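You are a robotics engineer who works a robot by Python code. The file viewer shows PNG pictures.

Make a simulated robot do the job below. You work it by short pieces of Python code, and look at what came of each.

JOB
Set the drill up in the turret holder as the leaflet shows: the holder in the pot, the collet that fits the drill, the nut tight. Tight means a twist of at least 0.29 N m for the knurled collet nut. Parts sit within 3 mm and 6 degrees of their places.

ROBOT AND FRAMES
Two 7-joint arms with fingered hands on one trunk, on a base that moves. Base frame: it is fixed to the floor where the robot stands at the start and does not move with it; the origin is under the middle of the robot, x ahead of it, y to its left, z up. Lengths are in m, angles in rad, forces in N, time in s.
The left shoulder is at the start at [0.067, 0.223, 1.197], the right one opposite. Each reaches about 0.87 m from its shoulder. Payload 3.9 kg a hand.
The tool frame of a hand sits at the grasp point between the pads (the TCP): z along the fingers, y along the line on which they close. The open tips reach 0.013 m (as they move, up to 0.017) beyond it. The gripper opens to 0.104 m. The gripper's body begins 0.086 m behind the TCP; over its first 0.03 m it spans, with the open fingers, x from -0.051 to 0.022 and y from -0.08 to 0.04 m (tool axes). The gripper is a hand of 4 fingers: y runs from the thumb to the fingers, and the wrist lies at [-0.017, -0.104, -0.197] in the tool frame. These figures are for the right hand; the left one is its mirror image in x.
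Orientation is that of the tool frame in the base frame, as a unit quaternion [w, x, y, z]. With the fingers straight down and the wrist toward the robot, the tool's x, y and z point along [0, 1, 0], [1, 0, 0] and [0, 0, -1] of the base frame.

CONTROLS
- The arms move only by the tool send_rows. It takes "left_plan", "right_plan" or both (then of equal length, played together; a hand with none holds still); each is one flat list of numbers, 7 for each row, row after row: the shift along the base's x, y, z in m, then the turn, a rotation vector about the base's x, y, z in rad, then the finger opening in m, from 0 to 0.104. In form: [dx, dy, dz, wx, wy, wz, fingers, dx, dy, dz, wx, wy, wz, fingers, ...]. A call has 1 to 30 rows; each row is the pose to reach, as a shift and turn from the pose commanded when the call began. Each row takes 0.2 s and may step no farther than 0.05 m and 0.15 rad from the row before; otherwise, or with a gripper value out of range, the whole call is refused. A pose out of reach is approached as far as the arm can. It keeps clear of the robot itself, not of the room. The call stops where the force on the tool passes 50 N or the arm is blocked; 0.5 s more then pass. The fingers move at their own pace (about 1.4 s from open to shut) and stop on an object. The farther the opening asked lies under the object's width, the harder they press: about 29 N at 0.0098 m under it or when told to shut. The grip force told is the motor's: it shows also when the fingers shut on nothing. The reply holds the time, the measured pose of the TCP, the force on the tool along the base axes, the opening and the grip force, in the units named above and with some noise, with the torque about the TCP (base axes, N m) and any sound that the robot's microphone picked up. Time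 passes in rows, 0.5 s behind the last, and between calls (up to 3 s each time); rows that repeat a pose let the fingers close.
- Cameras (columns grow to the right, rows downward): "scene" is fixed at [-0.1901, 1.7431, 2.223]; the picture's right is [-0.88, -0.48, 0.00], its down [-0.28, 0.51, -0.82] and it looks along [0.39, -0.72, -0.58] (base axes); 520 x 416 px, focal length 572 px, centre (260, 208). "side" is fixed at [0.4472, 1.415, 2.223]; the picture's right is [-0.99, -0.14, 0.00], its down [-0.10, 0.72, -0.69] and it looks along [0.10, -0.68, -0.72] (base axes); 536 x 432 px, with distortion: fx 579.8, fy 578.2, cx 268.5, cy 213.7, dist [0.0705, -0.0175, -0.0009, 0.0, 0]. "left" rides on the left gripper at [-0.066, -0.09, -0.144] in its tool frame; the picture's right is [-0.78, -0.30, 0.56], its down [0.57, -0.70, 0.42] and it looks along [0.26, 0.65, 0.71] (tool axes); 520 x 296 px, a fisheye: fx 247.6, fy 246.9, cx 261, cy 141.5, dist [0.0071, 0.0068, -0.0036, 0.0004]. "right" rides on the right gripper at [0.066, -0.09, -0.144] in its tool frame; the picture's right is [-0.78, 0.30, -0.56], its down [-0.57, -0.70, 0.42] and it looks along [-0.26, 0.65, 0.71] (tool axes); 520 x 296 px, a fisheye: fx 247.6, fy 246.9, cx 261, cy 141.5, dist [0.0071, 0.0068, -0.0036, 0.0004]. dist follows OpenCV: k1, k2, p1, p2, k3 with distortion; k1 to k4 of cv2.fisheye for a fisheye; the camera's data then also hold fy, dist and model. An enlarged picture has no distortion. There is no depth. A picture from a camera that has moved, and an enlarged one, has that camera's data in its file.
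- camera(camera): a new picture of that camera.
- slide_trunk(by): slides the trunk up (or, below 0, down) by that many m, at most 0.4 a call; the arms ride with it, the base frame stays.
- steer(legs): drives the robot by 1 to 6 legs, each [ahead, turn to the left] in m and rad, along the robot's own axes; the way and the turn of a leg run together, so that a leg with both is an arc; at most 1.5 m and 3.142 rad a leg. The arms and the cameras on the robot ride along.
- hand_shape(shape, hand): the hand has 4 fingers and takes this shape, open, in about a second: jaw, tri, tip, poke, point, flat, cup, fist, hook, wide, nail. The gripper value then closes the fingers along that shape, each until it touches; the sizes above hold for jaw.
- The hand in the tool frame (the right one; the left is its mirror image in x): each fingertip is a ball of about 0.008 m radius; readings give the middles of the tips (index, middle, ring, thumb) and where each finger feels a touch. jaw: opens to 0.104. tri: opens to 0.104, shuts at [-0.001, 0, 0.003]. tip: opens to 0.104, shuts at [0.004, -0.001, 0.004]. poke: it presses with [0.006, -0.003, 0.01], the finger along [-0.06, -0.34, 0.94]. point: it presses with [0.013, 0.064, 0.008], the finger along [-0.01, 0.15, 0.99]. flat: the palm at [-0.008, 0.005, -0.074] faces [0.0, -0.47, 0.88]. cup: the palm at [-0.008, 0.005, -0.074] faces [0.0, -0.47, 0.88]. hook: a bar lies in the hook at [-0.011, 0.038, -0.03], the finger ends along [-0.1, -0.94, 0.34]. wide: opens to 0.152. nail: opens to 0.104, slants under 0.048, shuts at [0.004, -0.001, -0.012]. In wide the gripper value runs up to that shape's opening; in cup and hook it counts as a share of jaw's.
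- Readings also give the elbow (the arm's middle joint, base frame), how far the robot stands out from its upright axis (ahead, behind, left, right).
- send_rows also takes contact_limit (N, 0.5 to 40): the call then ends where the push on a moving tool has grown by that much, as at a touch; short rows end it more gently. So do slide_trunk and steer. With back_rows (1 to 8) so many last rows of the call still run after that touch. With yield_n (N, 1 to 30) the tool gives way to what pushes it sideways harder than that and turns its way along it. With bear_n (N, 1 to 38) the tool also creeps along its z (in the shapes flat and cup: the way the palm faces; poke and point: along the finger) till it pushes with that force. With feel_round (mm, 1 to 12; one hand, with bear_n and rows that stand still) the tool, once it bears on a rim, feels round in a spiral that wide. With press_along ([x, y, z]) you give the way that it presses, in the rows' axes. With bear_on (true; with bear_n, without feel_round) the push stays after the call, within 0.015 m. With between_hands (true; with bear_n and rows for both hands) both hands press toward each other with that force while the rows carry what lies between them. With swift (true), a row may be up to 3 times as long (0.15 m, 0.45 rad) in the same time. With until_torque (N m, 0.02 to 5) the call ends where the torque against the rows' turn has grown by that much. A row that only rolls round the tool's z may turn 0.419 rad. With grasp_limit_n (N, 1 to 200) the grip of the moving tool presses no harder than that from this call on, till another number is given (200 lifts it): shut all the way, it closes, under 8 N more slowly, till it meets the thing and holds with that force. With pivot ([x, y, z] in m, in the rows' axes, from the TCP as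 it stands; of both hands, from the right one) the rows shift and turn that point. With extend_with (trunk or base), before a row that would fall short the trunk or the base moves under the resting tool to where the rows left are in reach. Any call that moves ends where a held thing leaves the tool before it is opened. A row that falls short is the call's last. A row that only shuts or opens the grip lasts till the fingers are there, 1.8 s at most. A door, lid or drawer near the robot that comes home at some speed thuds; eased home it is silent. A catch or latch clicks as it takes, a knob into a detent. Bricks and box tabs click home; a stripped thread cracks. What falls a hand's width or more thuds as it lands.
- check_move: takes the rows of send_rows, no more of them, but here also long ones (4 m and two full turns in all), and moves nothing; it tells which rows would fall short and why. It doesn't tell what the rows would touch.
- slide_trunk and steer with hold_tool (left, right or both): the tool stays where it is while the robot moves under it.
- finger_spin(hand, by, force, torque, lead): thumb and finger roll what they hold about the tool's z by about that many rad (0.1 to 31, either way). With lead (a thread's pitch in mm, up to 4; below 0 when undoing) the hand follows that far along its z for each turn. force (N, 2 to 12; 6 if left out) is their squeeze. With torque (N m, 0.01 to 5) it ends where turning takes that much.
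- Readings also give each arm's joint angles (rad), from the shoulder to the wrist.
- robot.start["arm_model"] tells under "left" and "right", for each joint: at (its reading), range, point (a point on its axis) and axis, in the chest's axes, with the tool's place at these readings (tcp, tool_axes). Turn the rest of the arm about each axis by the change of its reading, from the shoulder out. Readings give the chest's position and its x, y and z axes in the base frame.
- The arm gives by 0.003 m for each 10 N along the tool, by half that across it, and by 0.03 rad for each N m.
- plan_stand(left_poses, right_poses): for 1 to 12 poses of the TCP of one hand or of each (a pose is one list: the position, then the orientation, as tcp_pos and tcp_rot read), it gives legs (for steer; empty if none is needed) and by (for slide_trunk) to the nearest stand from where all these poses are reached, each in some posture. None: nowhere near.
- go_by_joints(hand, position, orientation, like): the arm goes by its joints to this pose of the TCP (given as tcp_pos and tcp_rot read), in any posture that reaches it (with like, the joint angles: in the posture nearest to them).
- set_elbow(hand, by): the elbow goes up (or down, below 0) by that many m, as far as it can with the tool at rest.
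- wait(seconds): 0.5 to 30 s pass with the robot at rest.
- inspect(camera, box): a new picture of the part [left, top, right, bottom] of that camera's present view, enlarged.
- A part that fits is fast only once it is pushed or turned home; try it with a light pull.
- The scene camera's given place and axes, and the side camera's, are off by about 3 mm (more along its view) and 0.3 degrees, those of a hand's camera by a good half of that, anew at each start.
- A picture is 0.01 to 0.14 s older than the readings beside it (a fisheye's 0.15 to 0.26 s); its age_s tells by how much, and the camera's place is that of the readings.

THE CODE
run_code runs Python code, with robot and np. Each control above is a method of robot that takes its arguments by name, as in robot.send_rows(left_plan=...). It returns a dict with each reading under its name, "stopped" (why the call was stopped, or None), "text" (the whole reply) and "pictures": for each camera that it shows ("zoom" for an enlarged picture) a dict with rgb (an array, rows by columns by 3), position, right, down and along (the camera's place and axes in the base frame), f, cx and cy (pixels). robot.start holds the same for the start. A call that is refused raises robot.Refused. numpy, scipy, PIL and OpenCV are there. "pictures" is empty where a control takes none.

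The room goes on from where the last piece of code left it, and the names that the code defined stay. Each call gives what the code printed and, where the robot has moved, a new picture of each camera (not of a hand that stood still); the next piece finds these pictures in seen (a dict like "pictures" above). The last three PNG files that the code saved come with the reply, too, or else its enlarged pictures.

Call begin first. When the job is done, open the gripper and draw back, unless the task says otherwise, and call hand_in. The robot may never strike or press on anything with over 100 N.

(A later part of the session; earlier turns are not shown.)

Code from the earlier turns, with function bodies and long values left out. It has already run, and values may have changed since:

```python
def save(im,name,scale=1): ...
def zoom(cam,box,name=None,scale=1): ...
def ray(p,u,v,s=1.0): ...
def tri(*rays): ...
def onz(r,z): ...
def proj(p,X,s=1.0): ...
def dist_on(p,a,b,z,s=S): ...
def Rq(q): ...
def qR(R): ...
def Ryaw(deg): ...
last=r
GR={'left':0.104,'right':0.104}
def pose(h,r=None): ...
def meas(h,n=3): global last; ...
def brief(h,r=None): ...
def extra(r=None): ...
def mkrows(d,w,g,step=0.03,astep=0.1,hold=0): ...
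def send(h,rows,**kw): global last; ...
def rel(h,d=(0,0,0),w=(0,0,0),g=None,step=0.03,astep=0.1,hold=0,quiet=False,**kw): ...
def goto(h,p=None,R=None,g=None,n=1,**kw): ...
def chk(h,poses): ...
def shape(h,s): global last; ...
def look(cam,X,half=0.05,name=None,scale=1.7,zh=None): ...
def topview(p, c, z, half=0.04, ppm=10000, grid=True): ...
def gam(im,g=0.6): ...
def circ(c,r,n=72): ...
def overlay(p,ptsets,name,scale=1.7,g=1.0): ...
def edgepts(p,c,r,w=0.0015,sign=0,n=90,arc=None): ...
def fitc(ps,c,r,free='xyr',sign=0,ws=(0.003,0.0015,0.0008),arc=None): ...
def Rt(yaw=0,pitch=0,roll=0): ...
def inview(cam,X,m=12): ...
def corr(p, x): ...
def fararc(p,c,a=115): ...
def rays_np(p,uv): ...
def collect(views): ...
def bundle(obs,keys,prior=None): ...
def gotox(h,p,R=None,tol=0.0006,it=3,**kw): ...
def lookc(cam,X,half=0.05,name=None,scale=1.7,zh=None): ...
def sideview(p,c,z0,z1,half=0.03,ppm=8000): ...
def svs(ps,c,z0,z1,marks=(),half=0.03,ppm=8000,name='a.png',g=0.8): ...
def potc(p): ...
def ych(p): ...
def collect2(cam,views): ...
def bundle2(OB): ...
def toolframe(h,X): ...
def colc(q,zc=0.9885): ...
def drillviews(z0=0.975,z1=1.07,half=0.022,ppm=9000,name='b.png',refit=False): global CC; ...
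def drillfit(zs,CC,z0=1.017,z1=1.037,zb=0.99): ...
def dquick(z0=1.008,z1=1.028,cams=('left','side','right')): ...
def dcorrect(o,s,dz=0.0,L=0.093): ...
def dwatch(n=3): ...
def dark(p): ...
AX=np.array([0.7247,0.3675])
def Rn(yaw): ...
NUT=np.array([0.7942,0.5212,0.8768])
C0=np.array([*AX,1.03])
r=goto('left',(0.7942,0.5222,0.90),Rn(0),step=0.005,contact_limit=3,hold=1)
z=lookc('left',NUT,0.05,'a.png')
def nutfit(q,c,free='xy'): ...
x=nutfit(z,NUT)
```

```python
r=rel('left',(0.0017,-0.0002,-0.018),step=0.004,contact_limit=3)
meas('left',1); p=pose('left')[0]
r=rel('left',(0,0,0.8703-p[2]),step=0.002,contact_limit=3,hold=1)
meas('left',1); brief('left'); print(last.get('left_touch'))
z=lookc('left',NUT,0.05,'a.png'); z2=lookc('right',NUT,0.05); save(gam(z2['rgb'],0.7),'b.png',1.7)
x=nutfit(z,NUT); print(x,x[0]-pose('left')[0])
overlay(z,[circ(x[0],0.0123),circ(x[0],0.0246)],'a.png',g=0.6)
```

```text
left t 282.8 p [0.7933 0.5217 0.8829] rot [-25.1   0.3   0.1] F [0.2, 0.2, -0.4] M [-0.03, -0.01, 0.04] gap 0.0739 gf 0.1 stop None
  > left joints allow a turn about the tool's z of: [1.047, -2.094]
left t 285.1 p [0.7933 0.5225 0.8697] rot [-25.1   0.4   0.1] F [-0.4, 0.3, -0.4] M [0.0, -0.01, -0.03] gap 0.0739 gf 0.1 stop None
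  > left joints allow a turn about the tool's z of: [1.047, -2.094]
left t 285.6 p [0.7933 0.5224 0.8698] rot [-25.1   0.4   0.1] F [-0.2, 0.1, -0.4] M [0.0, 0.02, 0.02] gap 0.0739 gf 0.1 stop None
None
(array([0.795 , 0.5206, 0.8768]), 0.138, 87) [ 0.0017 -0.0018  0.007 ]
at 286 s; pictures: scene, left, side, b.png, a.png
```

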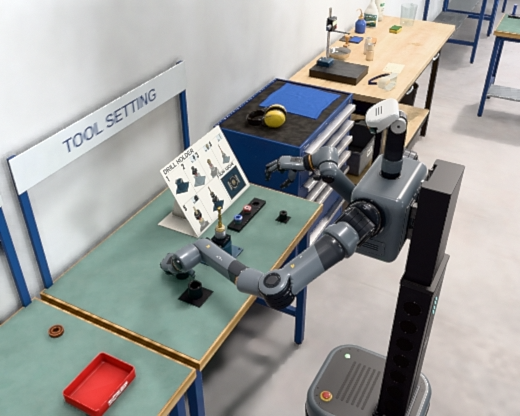

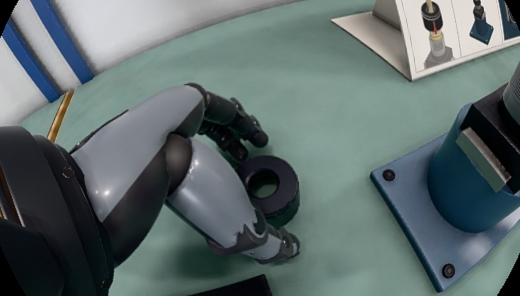

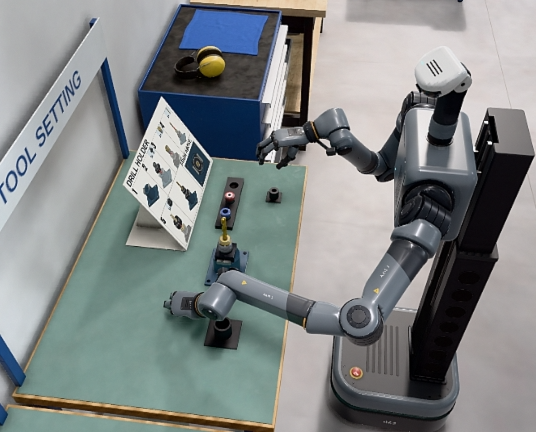

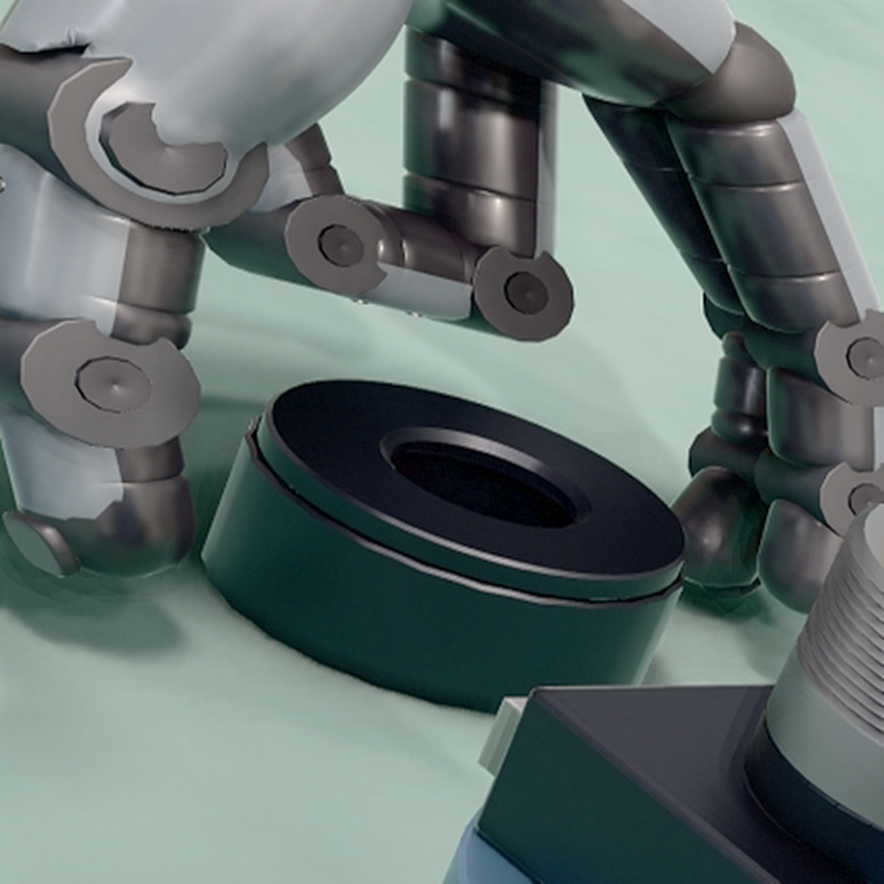

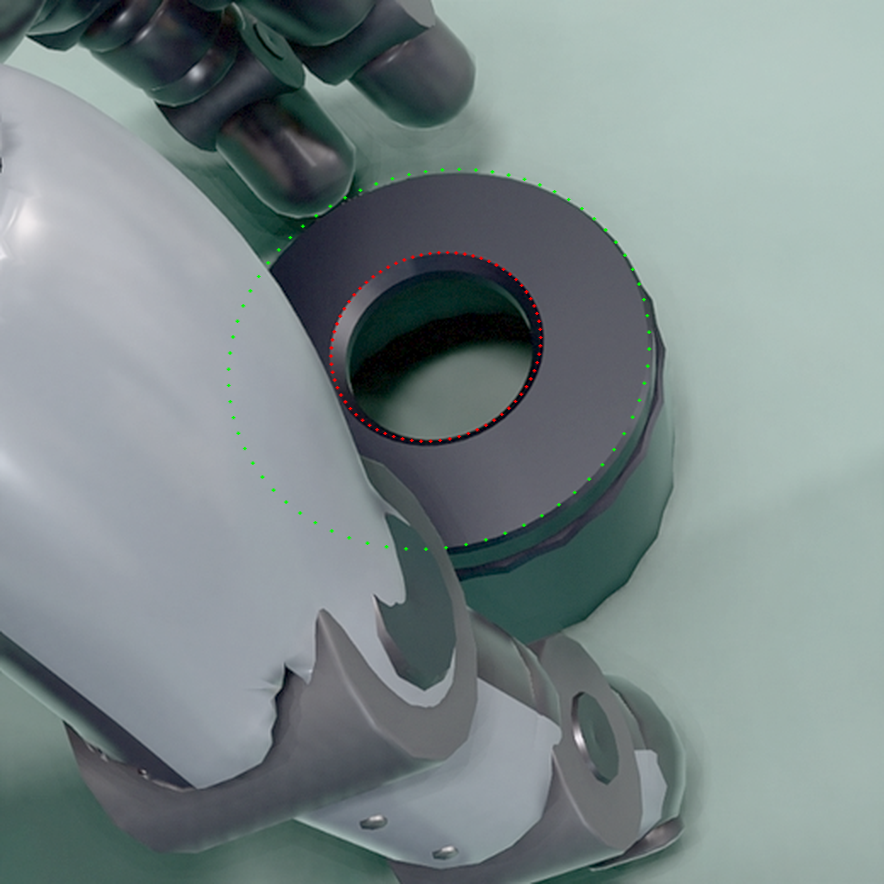

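```python
rel('left',(0.0005,-0.0005,0),g=0.058,hold=1,quiet=True)
rel('left',g=0.02,hold=4,grasp_limit_n=12); print(last['left_mean force'],last['left_fingertips'],last.get('left_touch'))
r=rel('left',(0,0,0.03),step=0.003,hold=3); print(last['left_mean force'],last['left_fingertips'],last.get('left_touch'))
meas('left',1); p=pose('left')[0]
z=lookc('left',p,0.05,'a.png'); z2=lookc('right',p,0.05); z3=lookc('scene',p,0.06)
x=nutfit(z,p+[0.001,-0.001,0.007]); print(x,x[0]-p)
overlay(z,[circ(x[0],0.0123),circ(x[0],0.0246)],'a.png',g=0.6)
svs([z,z2],x[0],p[2]-0.05,p[2]+0.04,marks=(0.0255,),half=0.04,name='b.png',g=0.6)
```

```text
left t 288.9 p [0.7935 0.5226 0.87  ] rot [-25.1   0.2   0.1] F [-0.8, 0.1, 0.9] M [0.02, 0.05, -0.02] gap 0.0432 gf 11.7 stop None
  > left joints allow a turn about the tool's z of: [1.047, -2.094]
[-0.32, 0.11, 0.23] [[-0.0088, 0.0284, 0.0042], [0.0106, 0.0304, 0.0046], [0.0296, -0.0061, -0.0629], [-0.0002, -0.0324, 0.0036]] [[-0.0076, 0.0235, 0.0026], [0.0088, 0.0249, 0.0054], None, [0.0002, -0.0257, 0.003]]
left t 291.5 p [0.7947 0.5226 0.9006] rot [-25.1   0.4   0. ] F [0.2, -0.2, -2.4] M [0.0, 0.02, 0.0] gap 0.0432 gf 11.6 stop None
  > left joints allow a turn about the tool's z of: [1.222, -2.269]
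[0.02, -0.41, -1.66] [[-0.0088, 0.0284, 0.0042], [0.0106, 0.0304, 0.0046], [0.0296, -0.004, -0.0638], [0.0009, -0.0309, 0.0031]] [[-0.0077, 0.0239, 0.0021], [0.0089, 0.025, 0.0047], None, [0.0004, -0.0249, 0.0034]]
(array([0.7965, 0.5202, 0.9076]), 0.123, 81) [ 0.0018 -0.0023  0.007 ]
view 0 right= [-0.0237 -0.9997]
view 1 right= [ 0.7508 -0.6606]
at 292 s; pictures: scene, left, side, a.png, b.png
```

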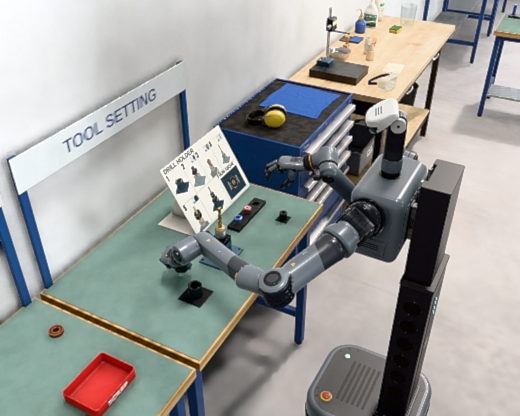

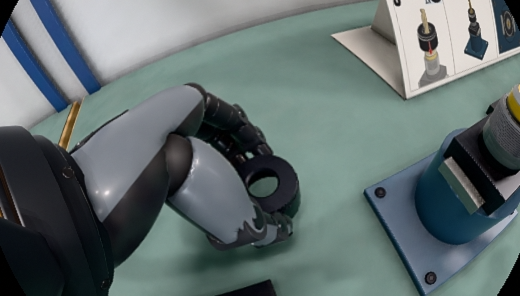

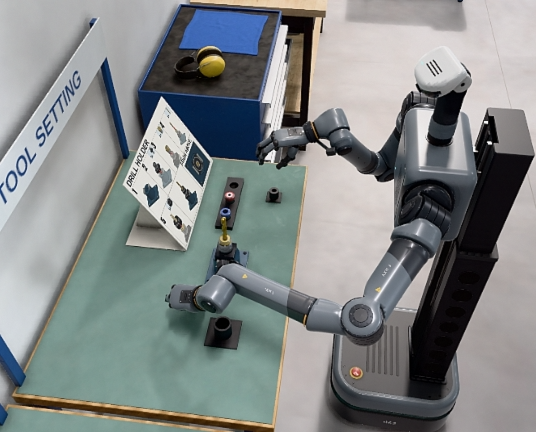

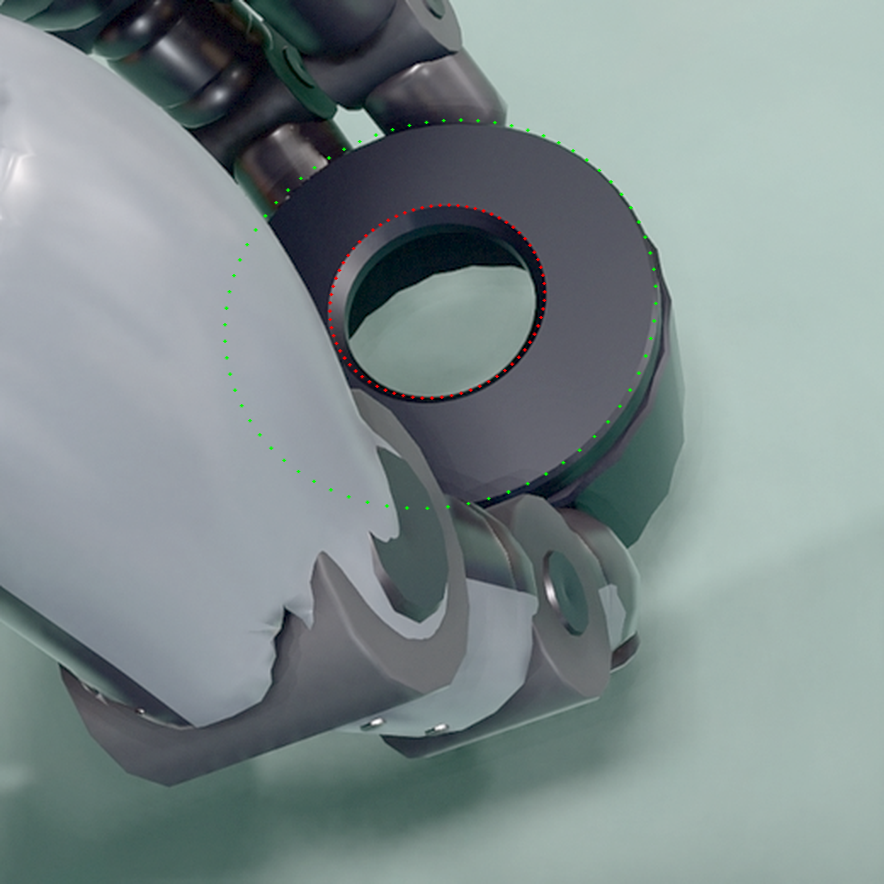

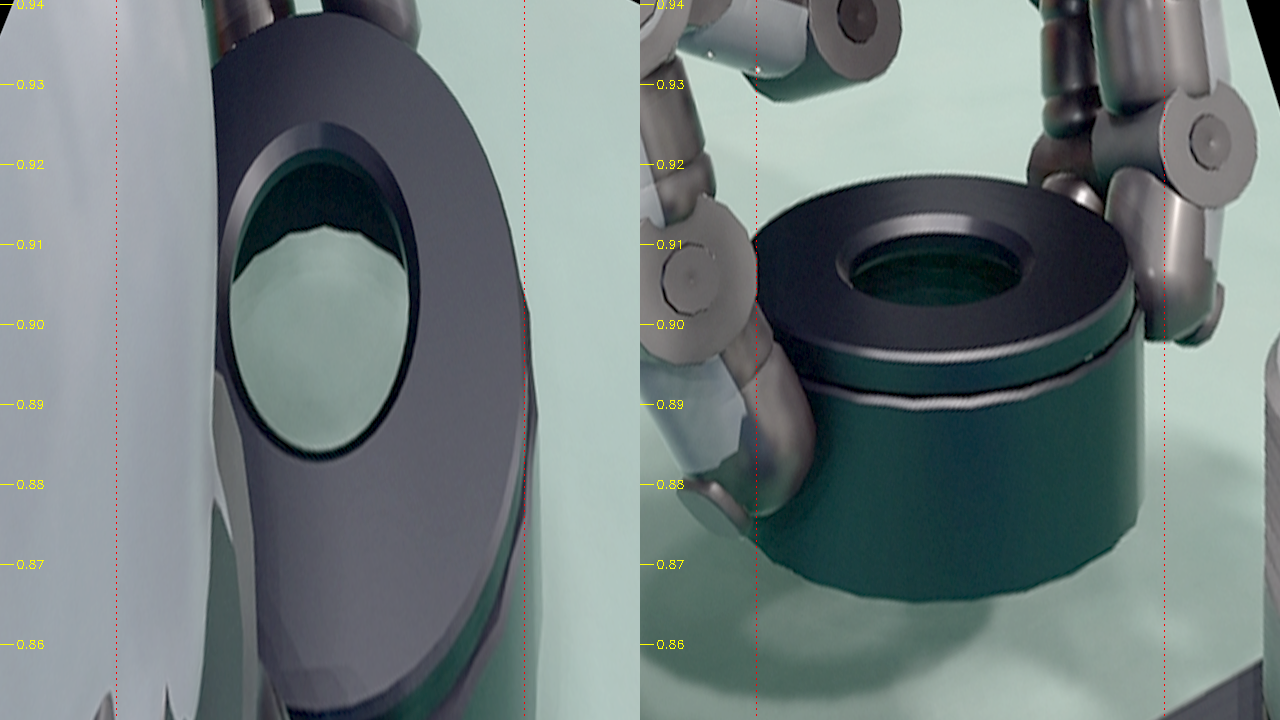

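```python
NOFF=np.array([0.0008,-0.0012,0.007])
rel('left',(0,0,0.22),step=0.015)
goto('left',(AX[0]-NOFF[0],AX[1]-NOFF[1],1.12),Rn(0),step=0.012,hold=1)
r=goto('left',(AX[0]-NOFF[0],AX[1]-NOFF[1],1.103),Rn(0),step=0.004,hold=1,contact_limit=2.5)
meas('left',1); p=pose('left')[0]; brief('left')
def nutviews(z0=None,z1=None,half=0.04,ppm=7000,name='b.png',cams=('left','right','side')):
    p=pose('left')[0]
    c=np.array([*AX,p[2]-0.005])
    zs=[lookc(k,c,0.04,zh=0.06) for k in cams]
    svs(zs,AX,z0 or p[2]-0.07,z1 or p[2]+0.04,marks=(0.0065,0.0255),half=half,ppm=ppm,name=name,g=0.6)
    return zs
zs=nutviews()
```

```text
left t 295.5 p [0.7943 0.5224 1.1217] rot [-25.4   0.1   0.1] F [0.2, 0.0, -1.9] M [0.01, -0.03, 0.0] gap 0.0433 gf 12.2 stop None
  > left joints allow a turn about the tool's z of: [1.396, -2.094]
left t 299.4 p [0.725  0.3681 1.1182] rot [-25.    0.3   0.2] F [0.1, 0.2, -2.3] M [-0.01, 0.03, 0.05] gap 0.0434 gf 12.3 stop None
  > left joints allow a turn about the tool's z of: [3.491, -2.618]
left t 301.1 p [0.7231 0.3689 1.1041] rot [-24.9  -0.2   0.1] F [-0.2, 0.0, -2.3] M [-0.02, 0.01, 0.0] gap 0.0434 gf 12.1 stop None
  > left joints allow a turn about the tool's z of: [3.491, -2.269]
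left t 301.6 p [0.723  0.3688 1.104 ] rot [-24.9  -0.2   0.1] F [0.4, 0.2, -1.9] M [0.02, 0.0, -0.02] gap 0.0431 gf 12.4 stop None
view 0 right= [-0.0084 -1.    ]
view 1 right= [ 0.6527 -0.7576]
view 2 right= [-0.9667 -0.2558]
at 302 s; pictures: scene, left, side, b.png
```

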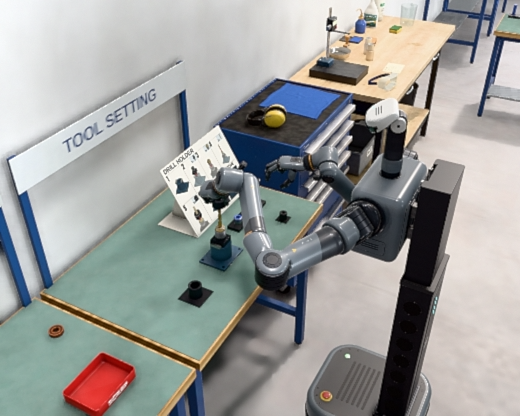

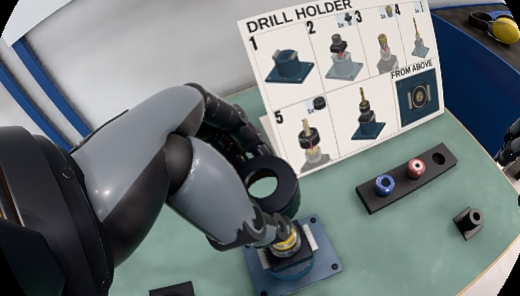

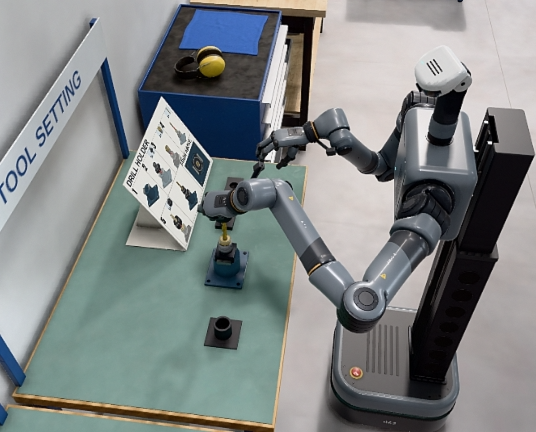

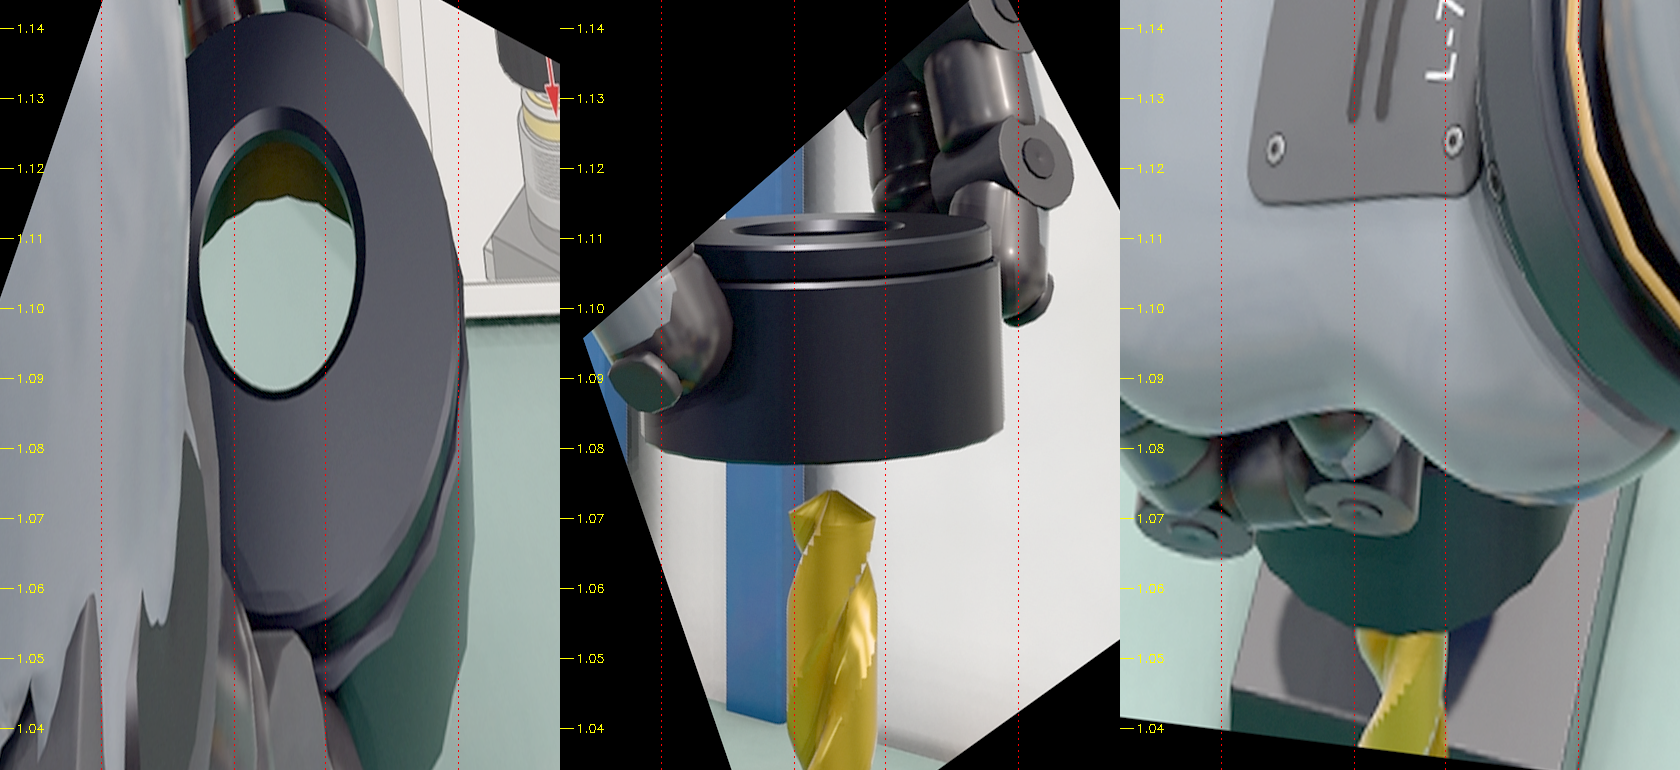

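```python
r=rel('left',(0.0014,-0.0003,-0.045),step=0.003,contact_limit=2.5)
if not r['stopped']: r=rel('left',(0,0,-0.040),step=0.004,contact_limit=2.5,hold=1)
meas('left',1); p=pose('left')[0]; brief('left')
zs=nutviews(0.945,1.065,ppm=6500)
```

```text
left t 305.2 p [0.726  0.3693 1.0576] rot [-24.8  -0.2   0.1] F [1.0, -0.1, -2.4] M [0.02, 0.01, 0.0] gap 0.0428 gf 12.2 stop None
  > left joints allow a turn about the tool's z of: [3.665, -2.618]
left t 307.7 p [0.7252 0.3686 1.0196] rot [-24.9  -0.2   0.1] F [-0.3, 0.0, -2.1] M [-0.01, 0.0, -0.01] gap 0.0436 gf 12.6 stop None
  > left joints allow a turn about the tool's z of: [3.665, -2.094]
left t 308.2 p [0.7251 0.3684 1.0196] rot [-24.9  -0.2   0.1] F [-0.2, 0.4, -2.6] M [0.01, -0.02, -0.02] gap 0.0432 gf 12.2 stop None
view 0 right= [ 0.0057 -1.    ]
view 1 right= [ 0.6527 -0.7576]
view 2 right= [-0.9667 -0.2558]
at 308 s; pictures: scene, left, side, b.png
```

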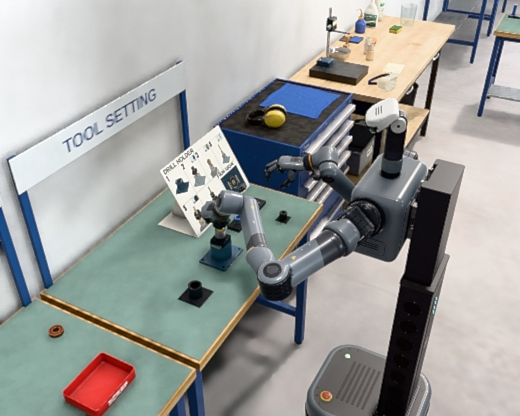

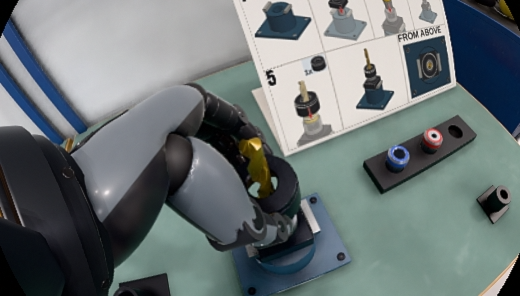

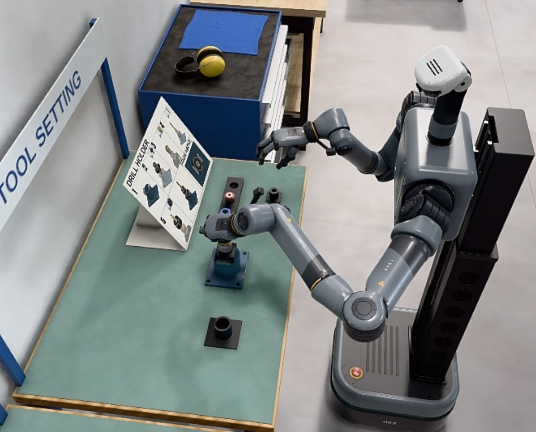

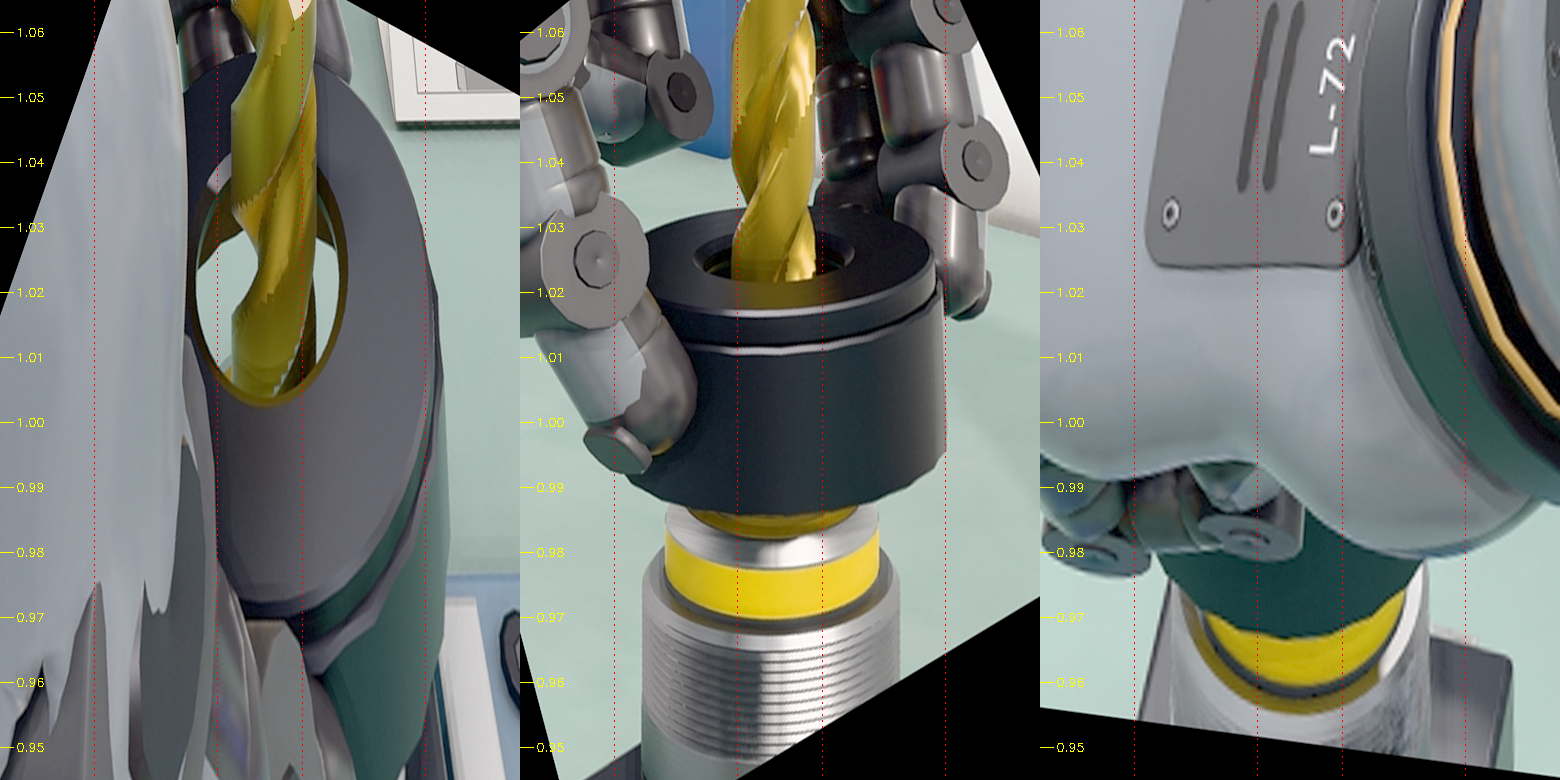

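```python
r=rel('left',(-0.0014,-0.0004,-0.015),w=np.radians([2.3,0,0]),step=0.0015,contact_limit=2.5,hold=1)
meas('left',1); p=pose('left')[0]; brief('left')
zs=nutviews(0.945,1.035,ppm=9000,cams=('left','right'))
```

```text
left t 310.7 p [0.7237 0.3677 1.005 ] rot [-23.   -0.2   0. ] F [0.4, 0.3, -1.7] M [0.0, 0.01, 0.02] gap 0.0432 gf 12.4 stop None
  > left joints allow a turn about the tool's z of: [3.665, -2.094]
left t 311.2 p [0.7237 0.3676 1.005 ] rot [-23.   -0.2   0. ] F [0.3, -0.2, -2.0] M [-0.01, 0.0, 0.04] gap 0.0432 gf 11.9 stop None
view 0 right= [ 0.0581 -0.9983]
view 1 right= [ 0.6527 -0.7576]
at 311 s; pictures: scene, left, side, b.png
```

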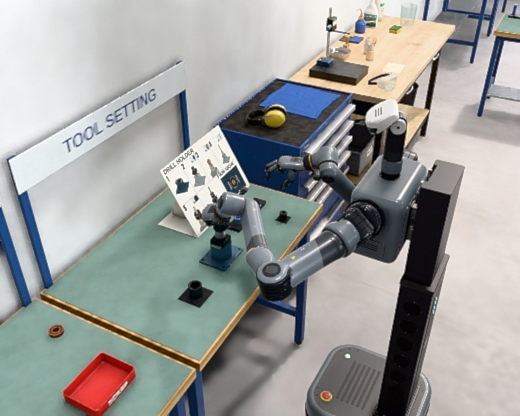

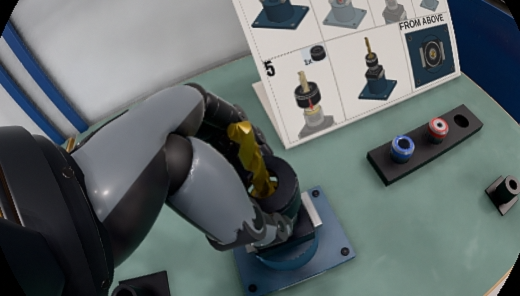

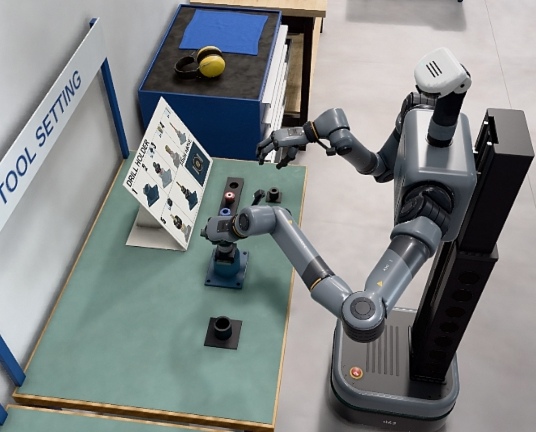

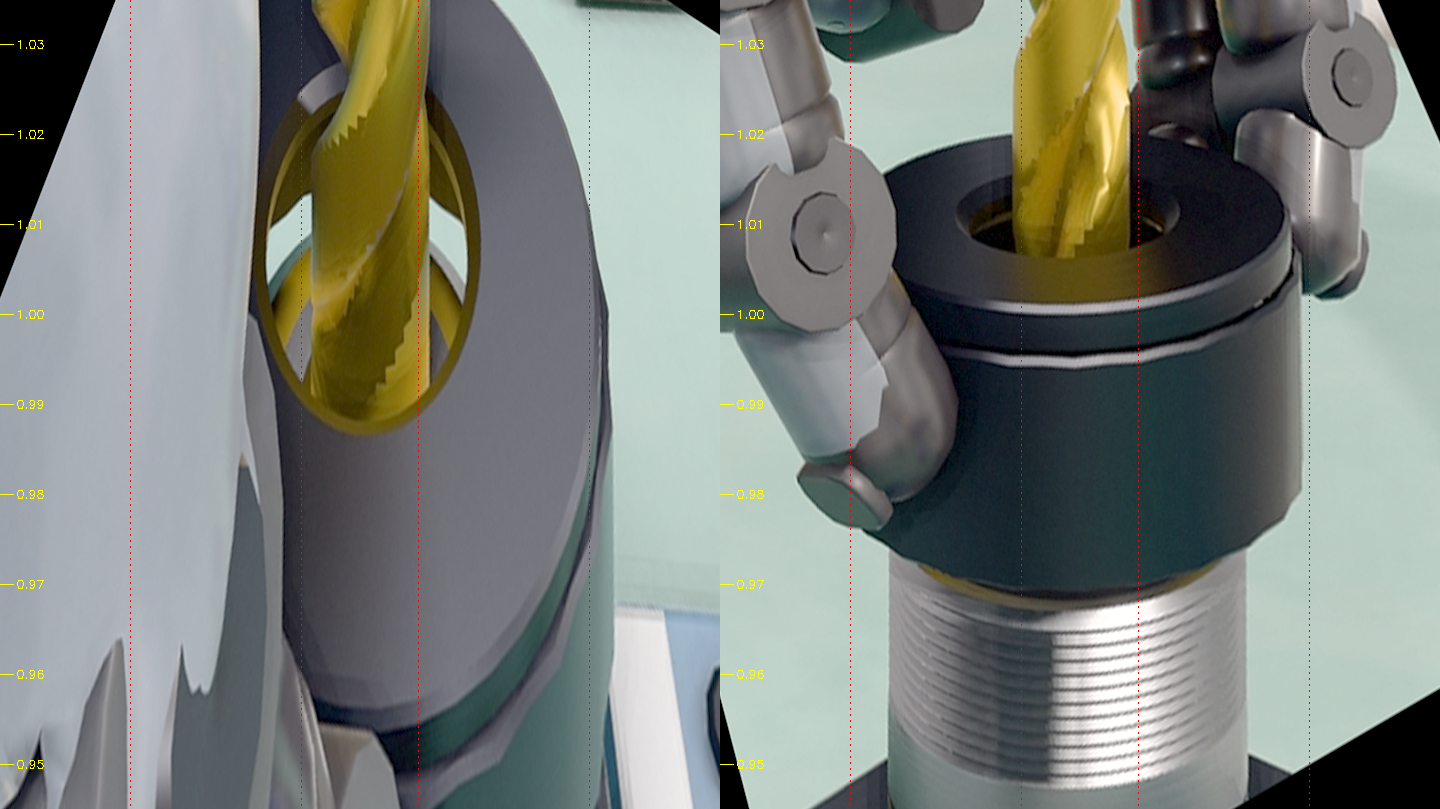

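```python
r=rel('left',(0,0,-0.02),step=0.0008,contact_limit=4)
meas('left',1); p=pose('left')[0]; brief('left'); print(last['left_mean force'],last.get('left_touch'))
zs=nutviews(0.945,1.035,ppm=9000,cams=('left','right'))
```

```text
left t 315.4 p [0.7236 0.3673 0.9931] rot [-22.8  -0.2   0. ] F [-0.2, -0.3, 0.0] M [0.02, 0.04, -0.04] gap 0.0429 gf 11.4 stop stopped in row 18 (left hand): the force on the tool changed by as much as was asked; the commanded pose now lies on the row's line, as far along as the tool got
  > left joints allow a turn about the tool's z of: [3.665, -2.094]
  > stopped in row 18 (left hand): the force on the tool changed by as much as was asked; the commanded pose now lies on the row's line, as far along as the tool got
left t 315.9 p [0.7236 0.3673 0.9932] rot [-22.8  -0.2   0. ] F [-0.5, -0.1, -1.3] M [0.04, 0.09, 0.01] gap 0.0429 gf 11.7 stop None
[0.01, 0.21, -0.64] [[-0.008, 0.0238, 0.0032], [0.0089, 0.0252, 0.0055], None, [0.0, -0.0255, 0.0026]]
view 0 right= [ 0.0569 -0.9984]
view 1 right= [ 0.6526 -0.7577]
at 316 s; pictures: scene, left, side, b.png
```

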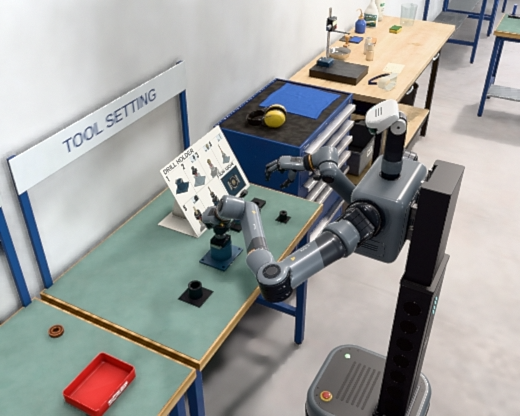

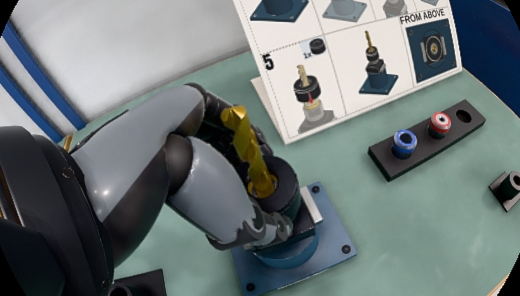

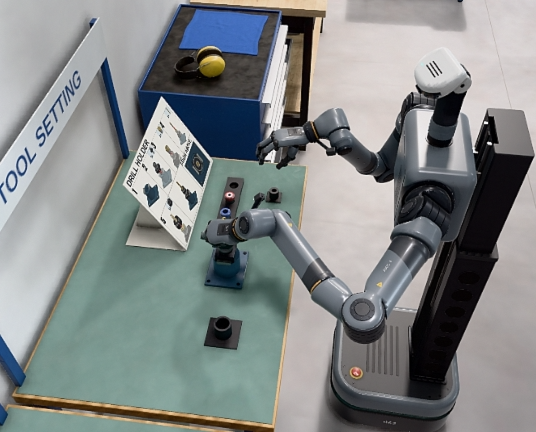

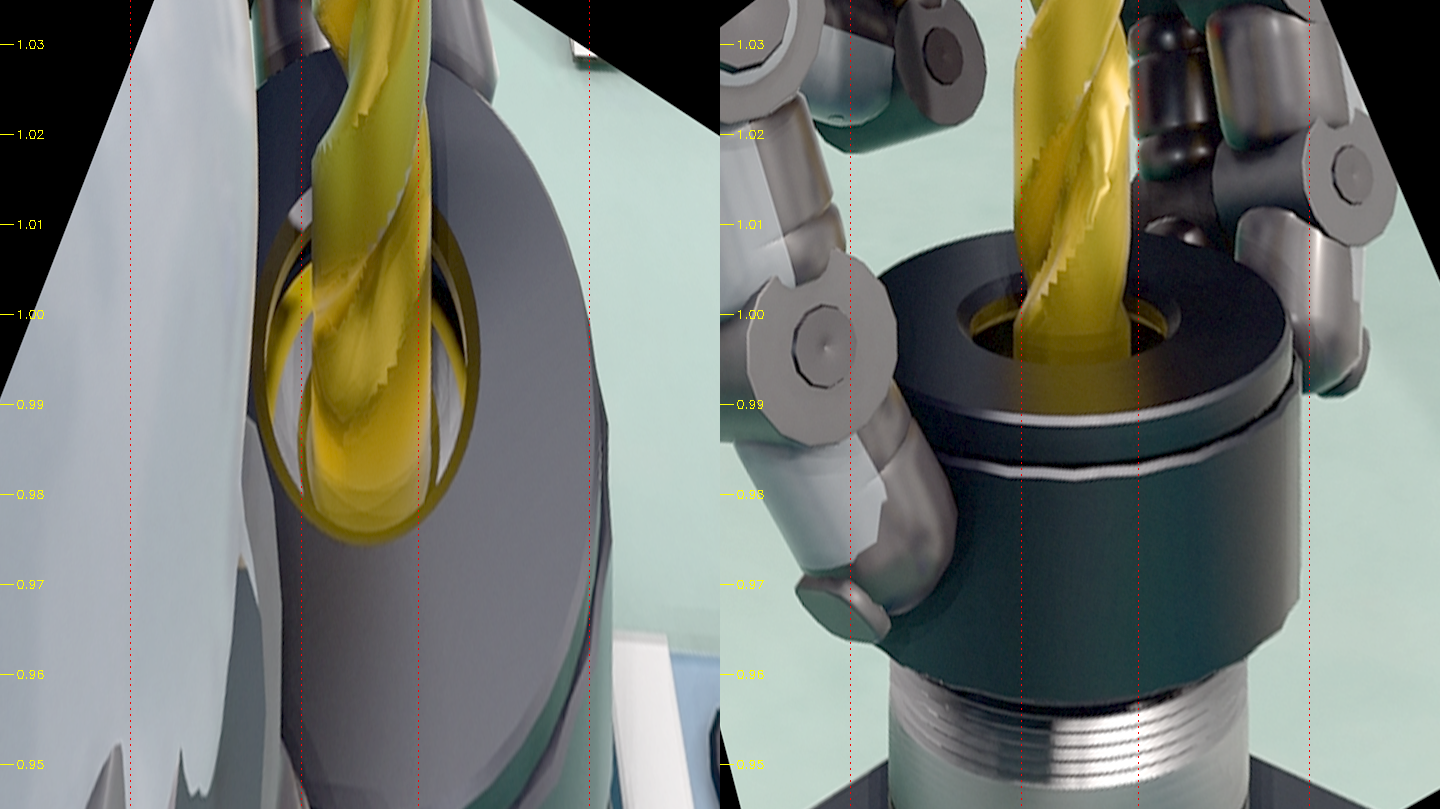

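```python
def yawof(h='left'):
    _,R=pose(h); y=R.apply([0,1,0]); return np.degrees(np.arctan2(y[1],y[0]))
def fm(n=2):
    global last
    F=[];M=[]
    for i in range(n):
        last=robot.wait(seconds=0.5); F.append(last['left_mean force']); M.append(last['left_moment'])
    return np.mean(F,0),np.mean(M,0)
LOG=[]
def status(tag='',n=2):
    F,M=fm(n); p,R=pose('left'); ax=R.apply(PIVT)
    tz=M[2]-(ax[0]*F[1]-ax[1]*F[0])
    print(tag,'t',last['time_s'],'yaw %.1f'%yawof(),'p',p,'F',F.round(1),'M',M.round(3),'Tz %.3f'%tz,'gap',last['left_finger_gap'],'gf',last['left_grip_force'])
    LOG.append((last['time_s'],yawof(),*p,*F,*M)); return F,M,tz
PIVT=pose('left')[1].inv().apply([0.001,-0.0008,0])
def turn(deg,d=(0,0,0),astep=0.07,lead=0.0015,**kw):
    p,R=pose('left'); piv=R.apply(PIVT)
    d=np.array(d,float)+[0,0,lead*deg/360]
    rows=mkrows(d,[0,0,np.radians(deg)],GR['left'],astep=astep)
    r=send('left',rows,pivot=[float(x) for x in piv],**kw)
    if r['stopped']: print('STOP',r['stopped'])
    for l in r['text'].split('\n'):
        if any(k in l.lower() for k in('sound','click','crack','heard','thud')): print('  >',l)
    return r
rel('left',(0,0,-0.0015),hold=1,quiet=True); F,M,tz=status('press')
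for i in range(4):
    d=np.clip(np.array([F[0],F[1],F[2]-2.0])*[0.00012,0.00012,0.0002],-0.001,0.001)
    r=turn(-20,d,until_torque=0.2); F,M,tz=status()
    if r['stopped']: break
zs=nutviews(0.945,1.035,ppm=9000,cams=('left','right'))
```

```text
press t 317.6 yaw 0.0 p [0.7235 0.3673 0.9928] F [ 0.6 -0.3  2.4] M [ 0.02  0.05 -0.01] Tz -0.010 gap 0.0429 gf 12.3
 t 320.1 yaw -20.0 p [0.7235 0.3678 0.9911] F [ 0.5 -0.9  3.1] M [0.015 0.01  0.075] Tz 0.075 gap 0.0435 gf 12.7
 t 322.4 yaw -39.7 p [0.7238 0.3681 0.9936] F [ 0.5 -1.3  0.6] M [0.04  0.005 0.025] Tz 0.025 gap 0.0436 gf 11.9
 t 324.6 yaw -59.8 p [0.724  0.3683 0.9933] F [ 0.4 -0.8  2.4] M [-0.015 -0.015 -0.01 ] Tz -0.011 gap 0.0434 gf 11.6
 t 327.0 yaw -79.7 p [0.724  0.3679 0.9932] F [-0.5 -0.2  1.4] M [ 0.01  -0.01   0.025] Tz 0.025 gap 0.0437 gf 12.2
view 0 right= [-0.9708 -0.2397]
view 1 right= [ 0.6546 -0.756 ]
at 327 s; pictures: scene, left, side, b.png
```

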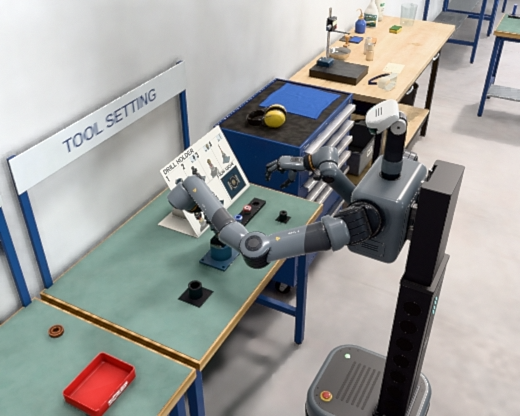

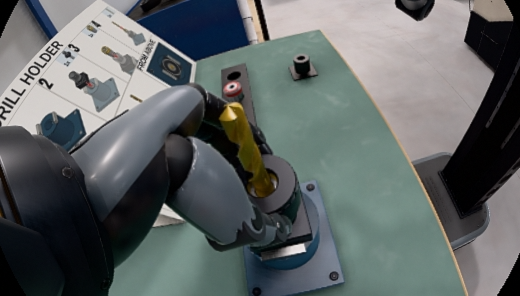

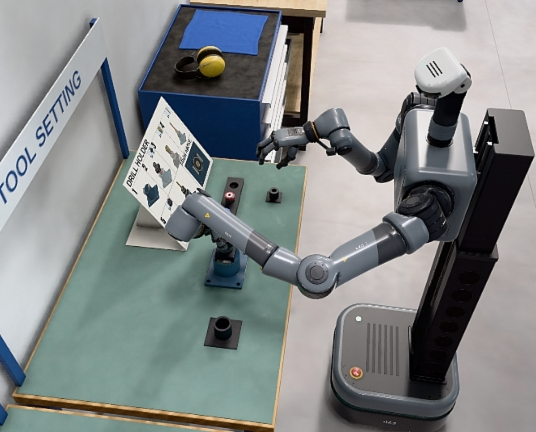

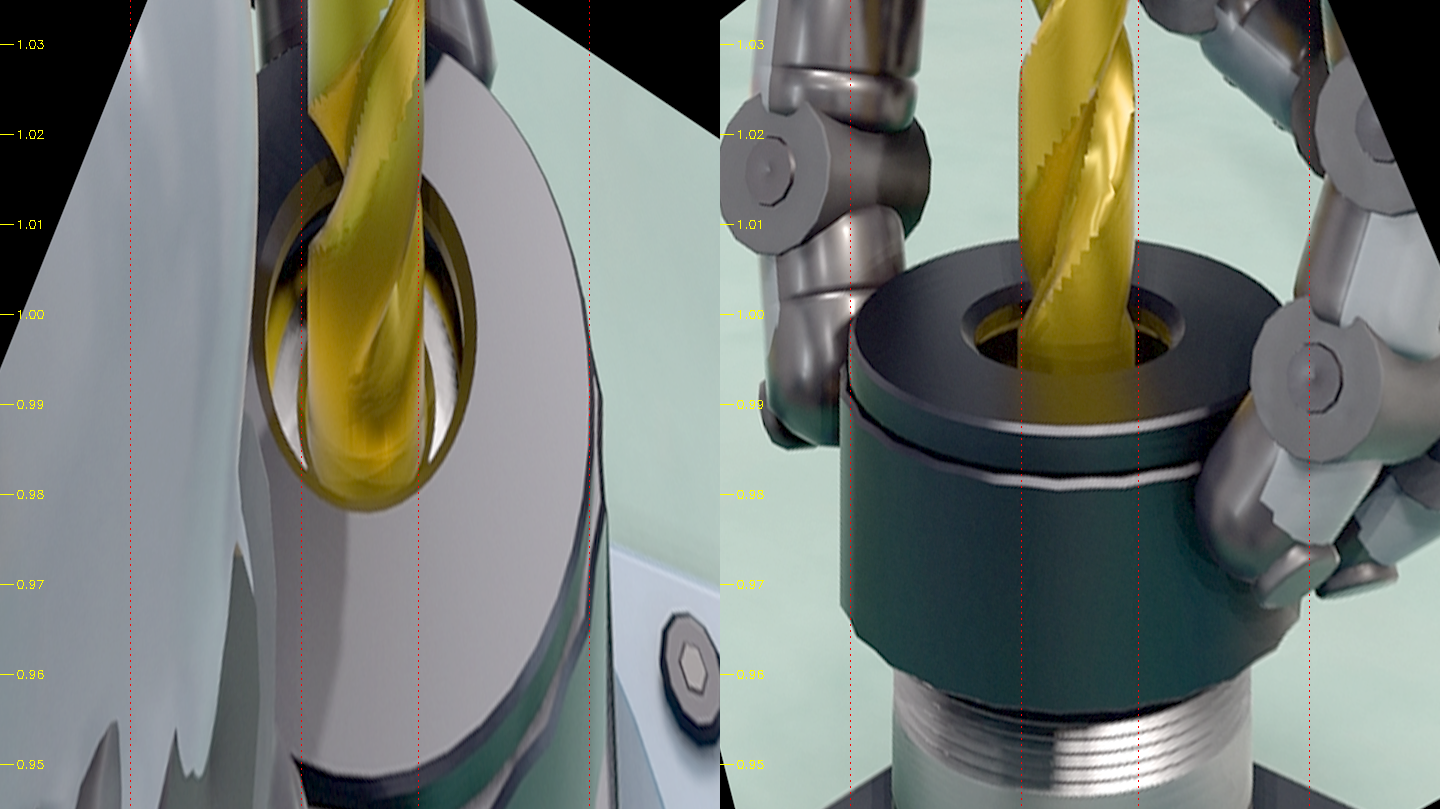

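```python
AXL=np.array([0.7242,0.3669])
turned=80.0
def regrip(yaw_to=40,z=None,force=12):
    rel('left',g=0.07,hold=1,quiet=True)
    meas('left',1); y0=yawof()
    r=turn(yaw_to-y0,astep=0.1,lead=0,contact_limit=5)
    if r['stopped']: return False
    meas('left',1); p,R=pose('left'); piv=R.apply(PIVT)
    tgt=np.array([AXL[0]-piv[0],AXL[1]-piv[1],z]); e=tgt-p
    Rw=Rt(yaw_to,0,-23); w=(Rw*R.inv()).as_rotvec()
    rel('left',e*0.8,w*0.8,g=0.058,hold=1,quiet=True)
    rel('left',g=0.02,hold=3,grasp_limit_n=force,quiet=True)
    print('regrip err',e*1e3,np.degrees(w).round(1),last.get('left_touch'))
    return True
def stroke(yaw_end=-80,chunk=30,lim=0.2,push=1.5):
    global turned
    F,M,tz=status('grip')
    while yawof()>yaw_end+3:
        y0=yawof()
        d=np.clip(np.array([F[0],F[1],F[2]-push])*[0.00012,0.00012,0.0002],-0.001,0.001)
        r=turn(max(-chunk,yaw_end-y0),d,until_torque=lim); F,M,tz=status(); turned+=y0-yawof()
        if r['stopped'] or tz>lim: return False
    return True
ok=regrip(40,0.9925)
if ok:
    zs=nutviews(0.945,1.035,ppm=9000,cams=('left','right'),name='a.png')
    ok=stroke()
print('turned',turned)
zs=nutviews(0.945,1.035,ppm=9000,cams=('left','right'))
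```

```text
regrip err [0.0196 0.1744 0.7   ] [-0.3 -0.   0.2] [[-0.0069, 0.0246, 0.0034], [0.0094, 0.0247, 0.0046], None, [-0.0006, -0.0244, 0.0029]]
view 0 right= [ 0.6916 -0.7222]
view 1 right= [ 0.6543 -0.7562]
grip t 337.7 yaw 39.7 p [0.7236 0.3669 0.9918] F [0.2 1.6 0. ] M [ 0.03   0.005 -0.02 ] Tz -0.022 gap 0.043 gf 11.8
 t 340.7 yaw 10.3 p [0.7236 0.3669 0.9921] F [1.2 0.  0.7] M [ 0.01 -0.03  0.05] Tz 0.049 gap 0.0428 gf 12.1
 t 343.8 yaw -19.7 p [0.7239 0.3668 0.9922] F [-1.5 -2.   0.2] M [ 0.005 -0.015  0.045] Tz 0.048 gap 0.0427 gf 12.8
 t 347.2 yaw -50.0 p [0.7239 0.3668 0.9917] F [-0.4 -0.6 -0.1] M [ 0.01  -0.025  0.03 ] Tz 0.030 gap 0.0437 gf 12.1
 t 350.3 yaw -80.3 p [0.7245 0.3663 0.9898] F [-1.9 -1.7  2.9] M [ 0.015 -0.035  0.04 ] Tz 0.041 gap 0.0436 gf 11.7
turned 200.04347680868347
view 0 right= [-0.9758 -0.2187]
view 1 right= [ 0.6545 -0.7561]
at 350 s; pictures: scene, side, a.png, b.png
```

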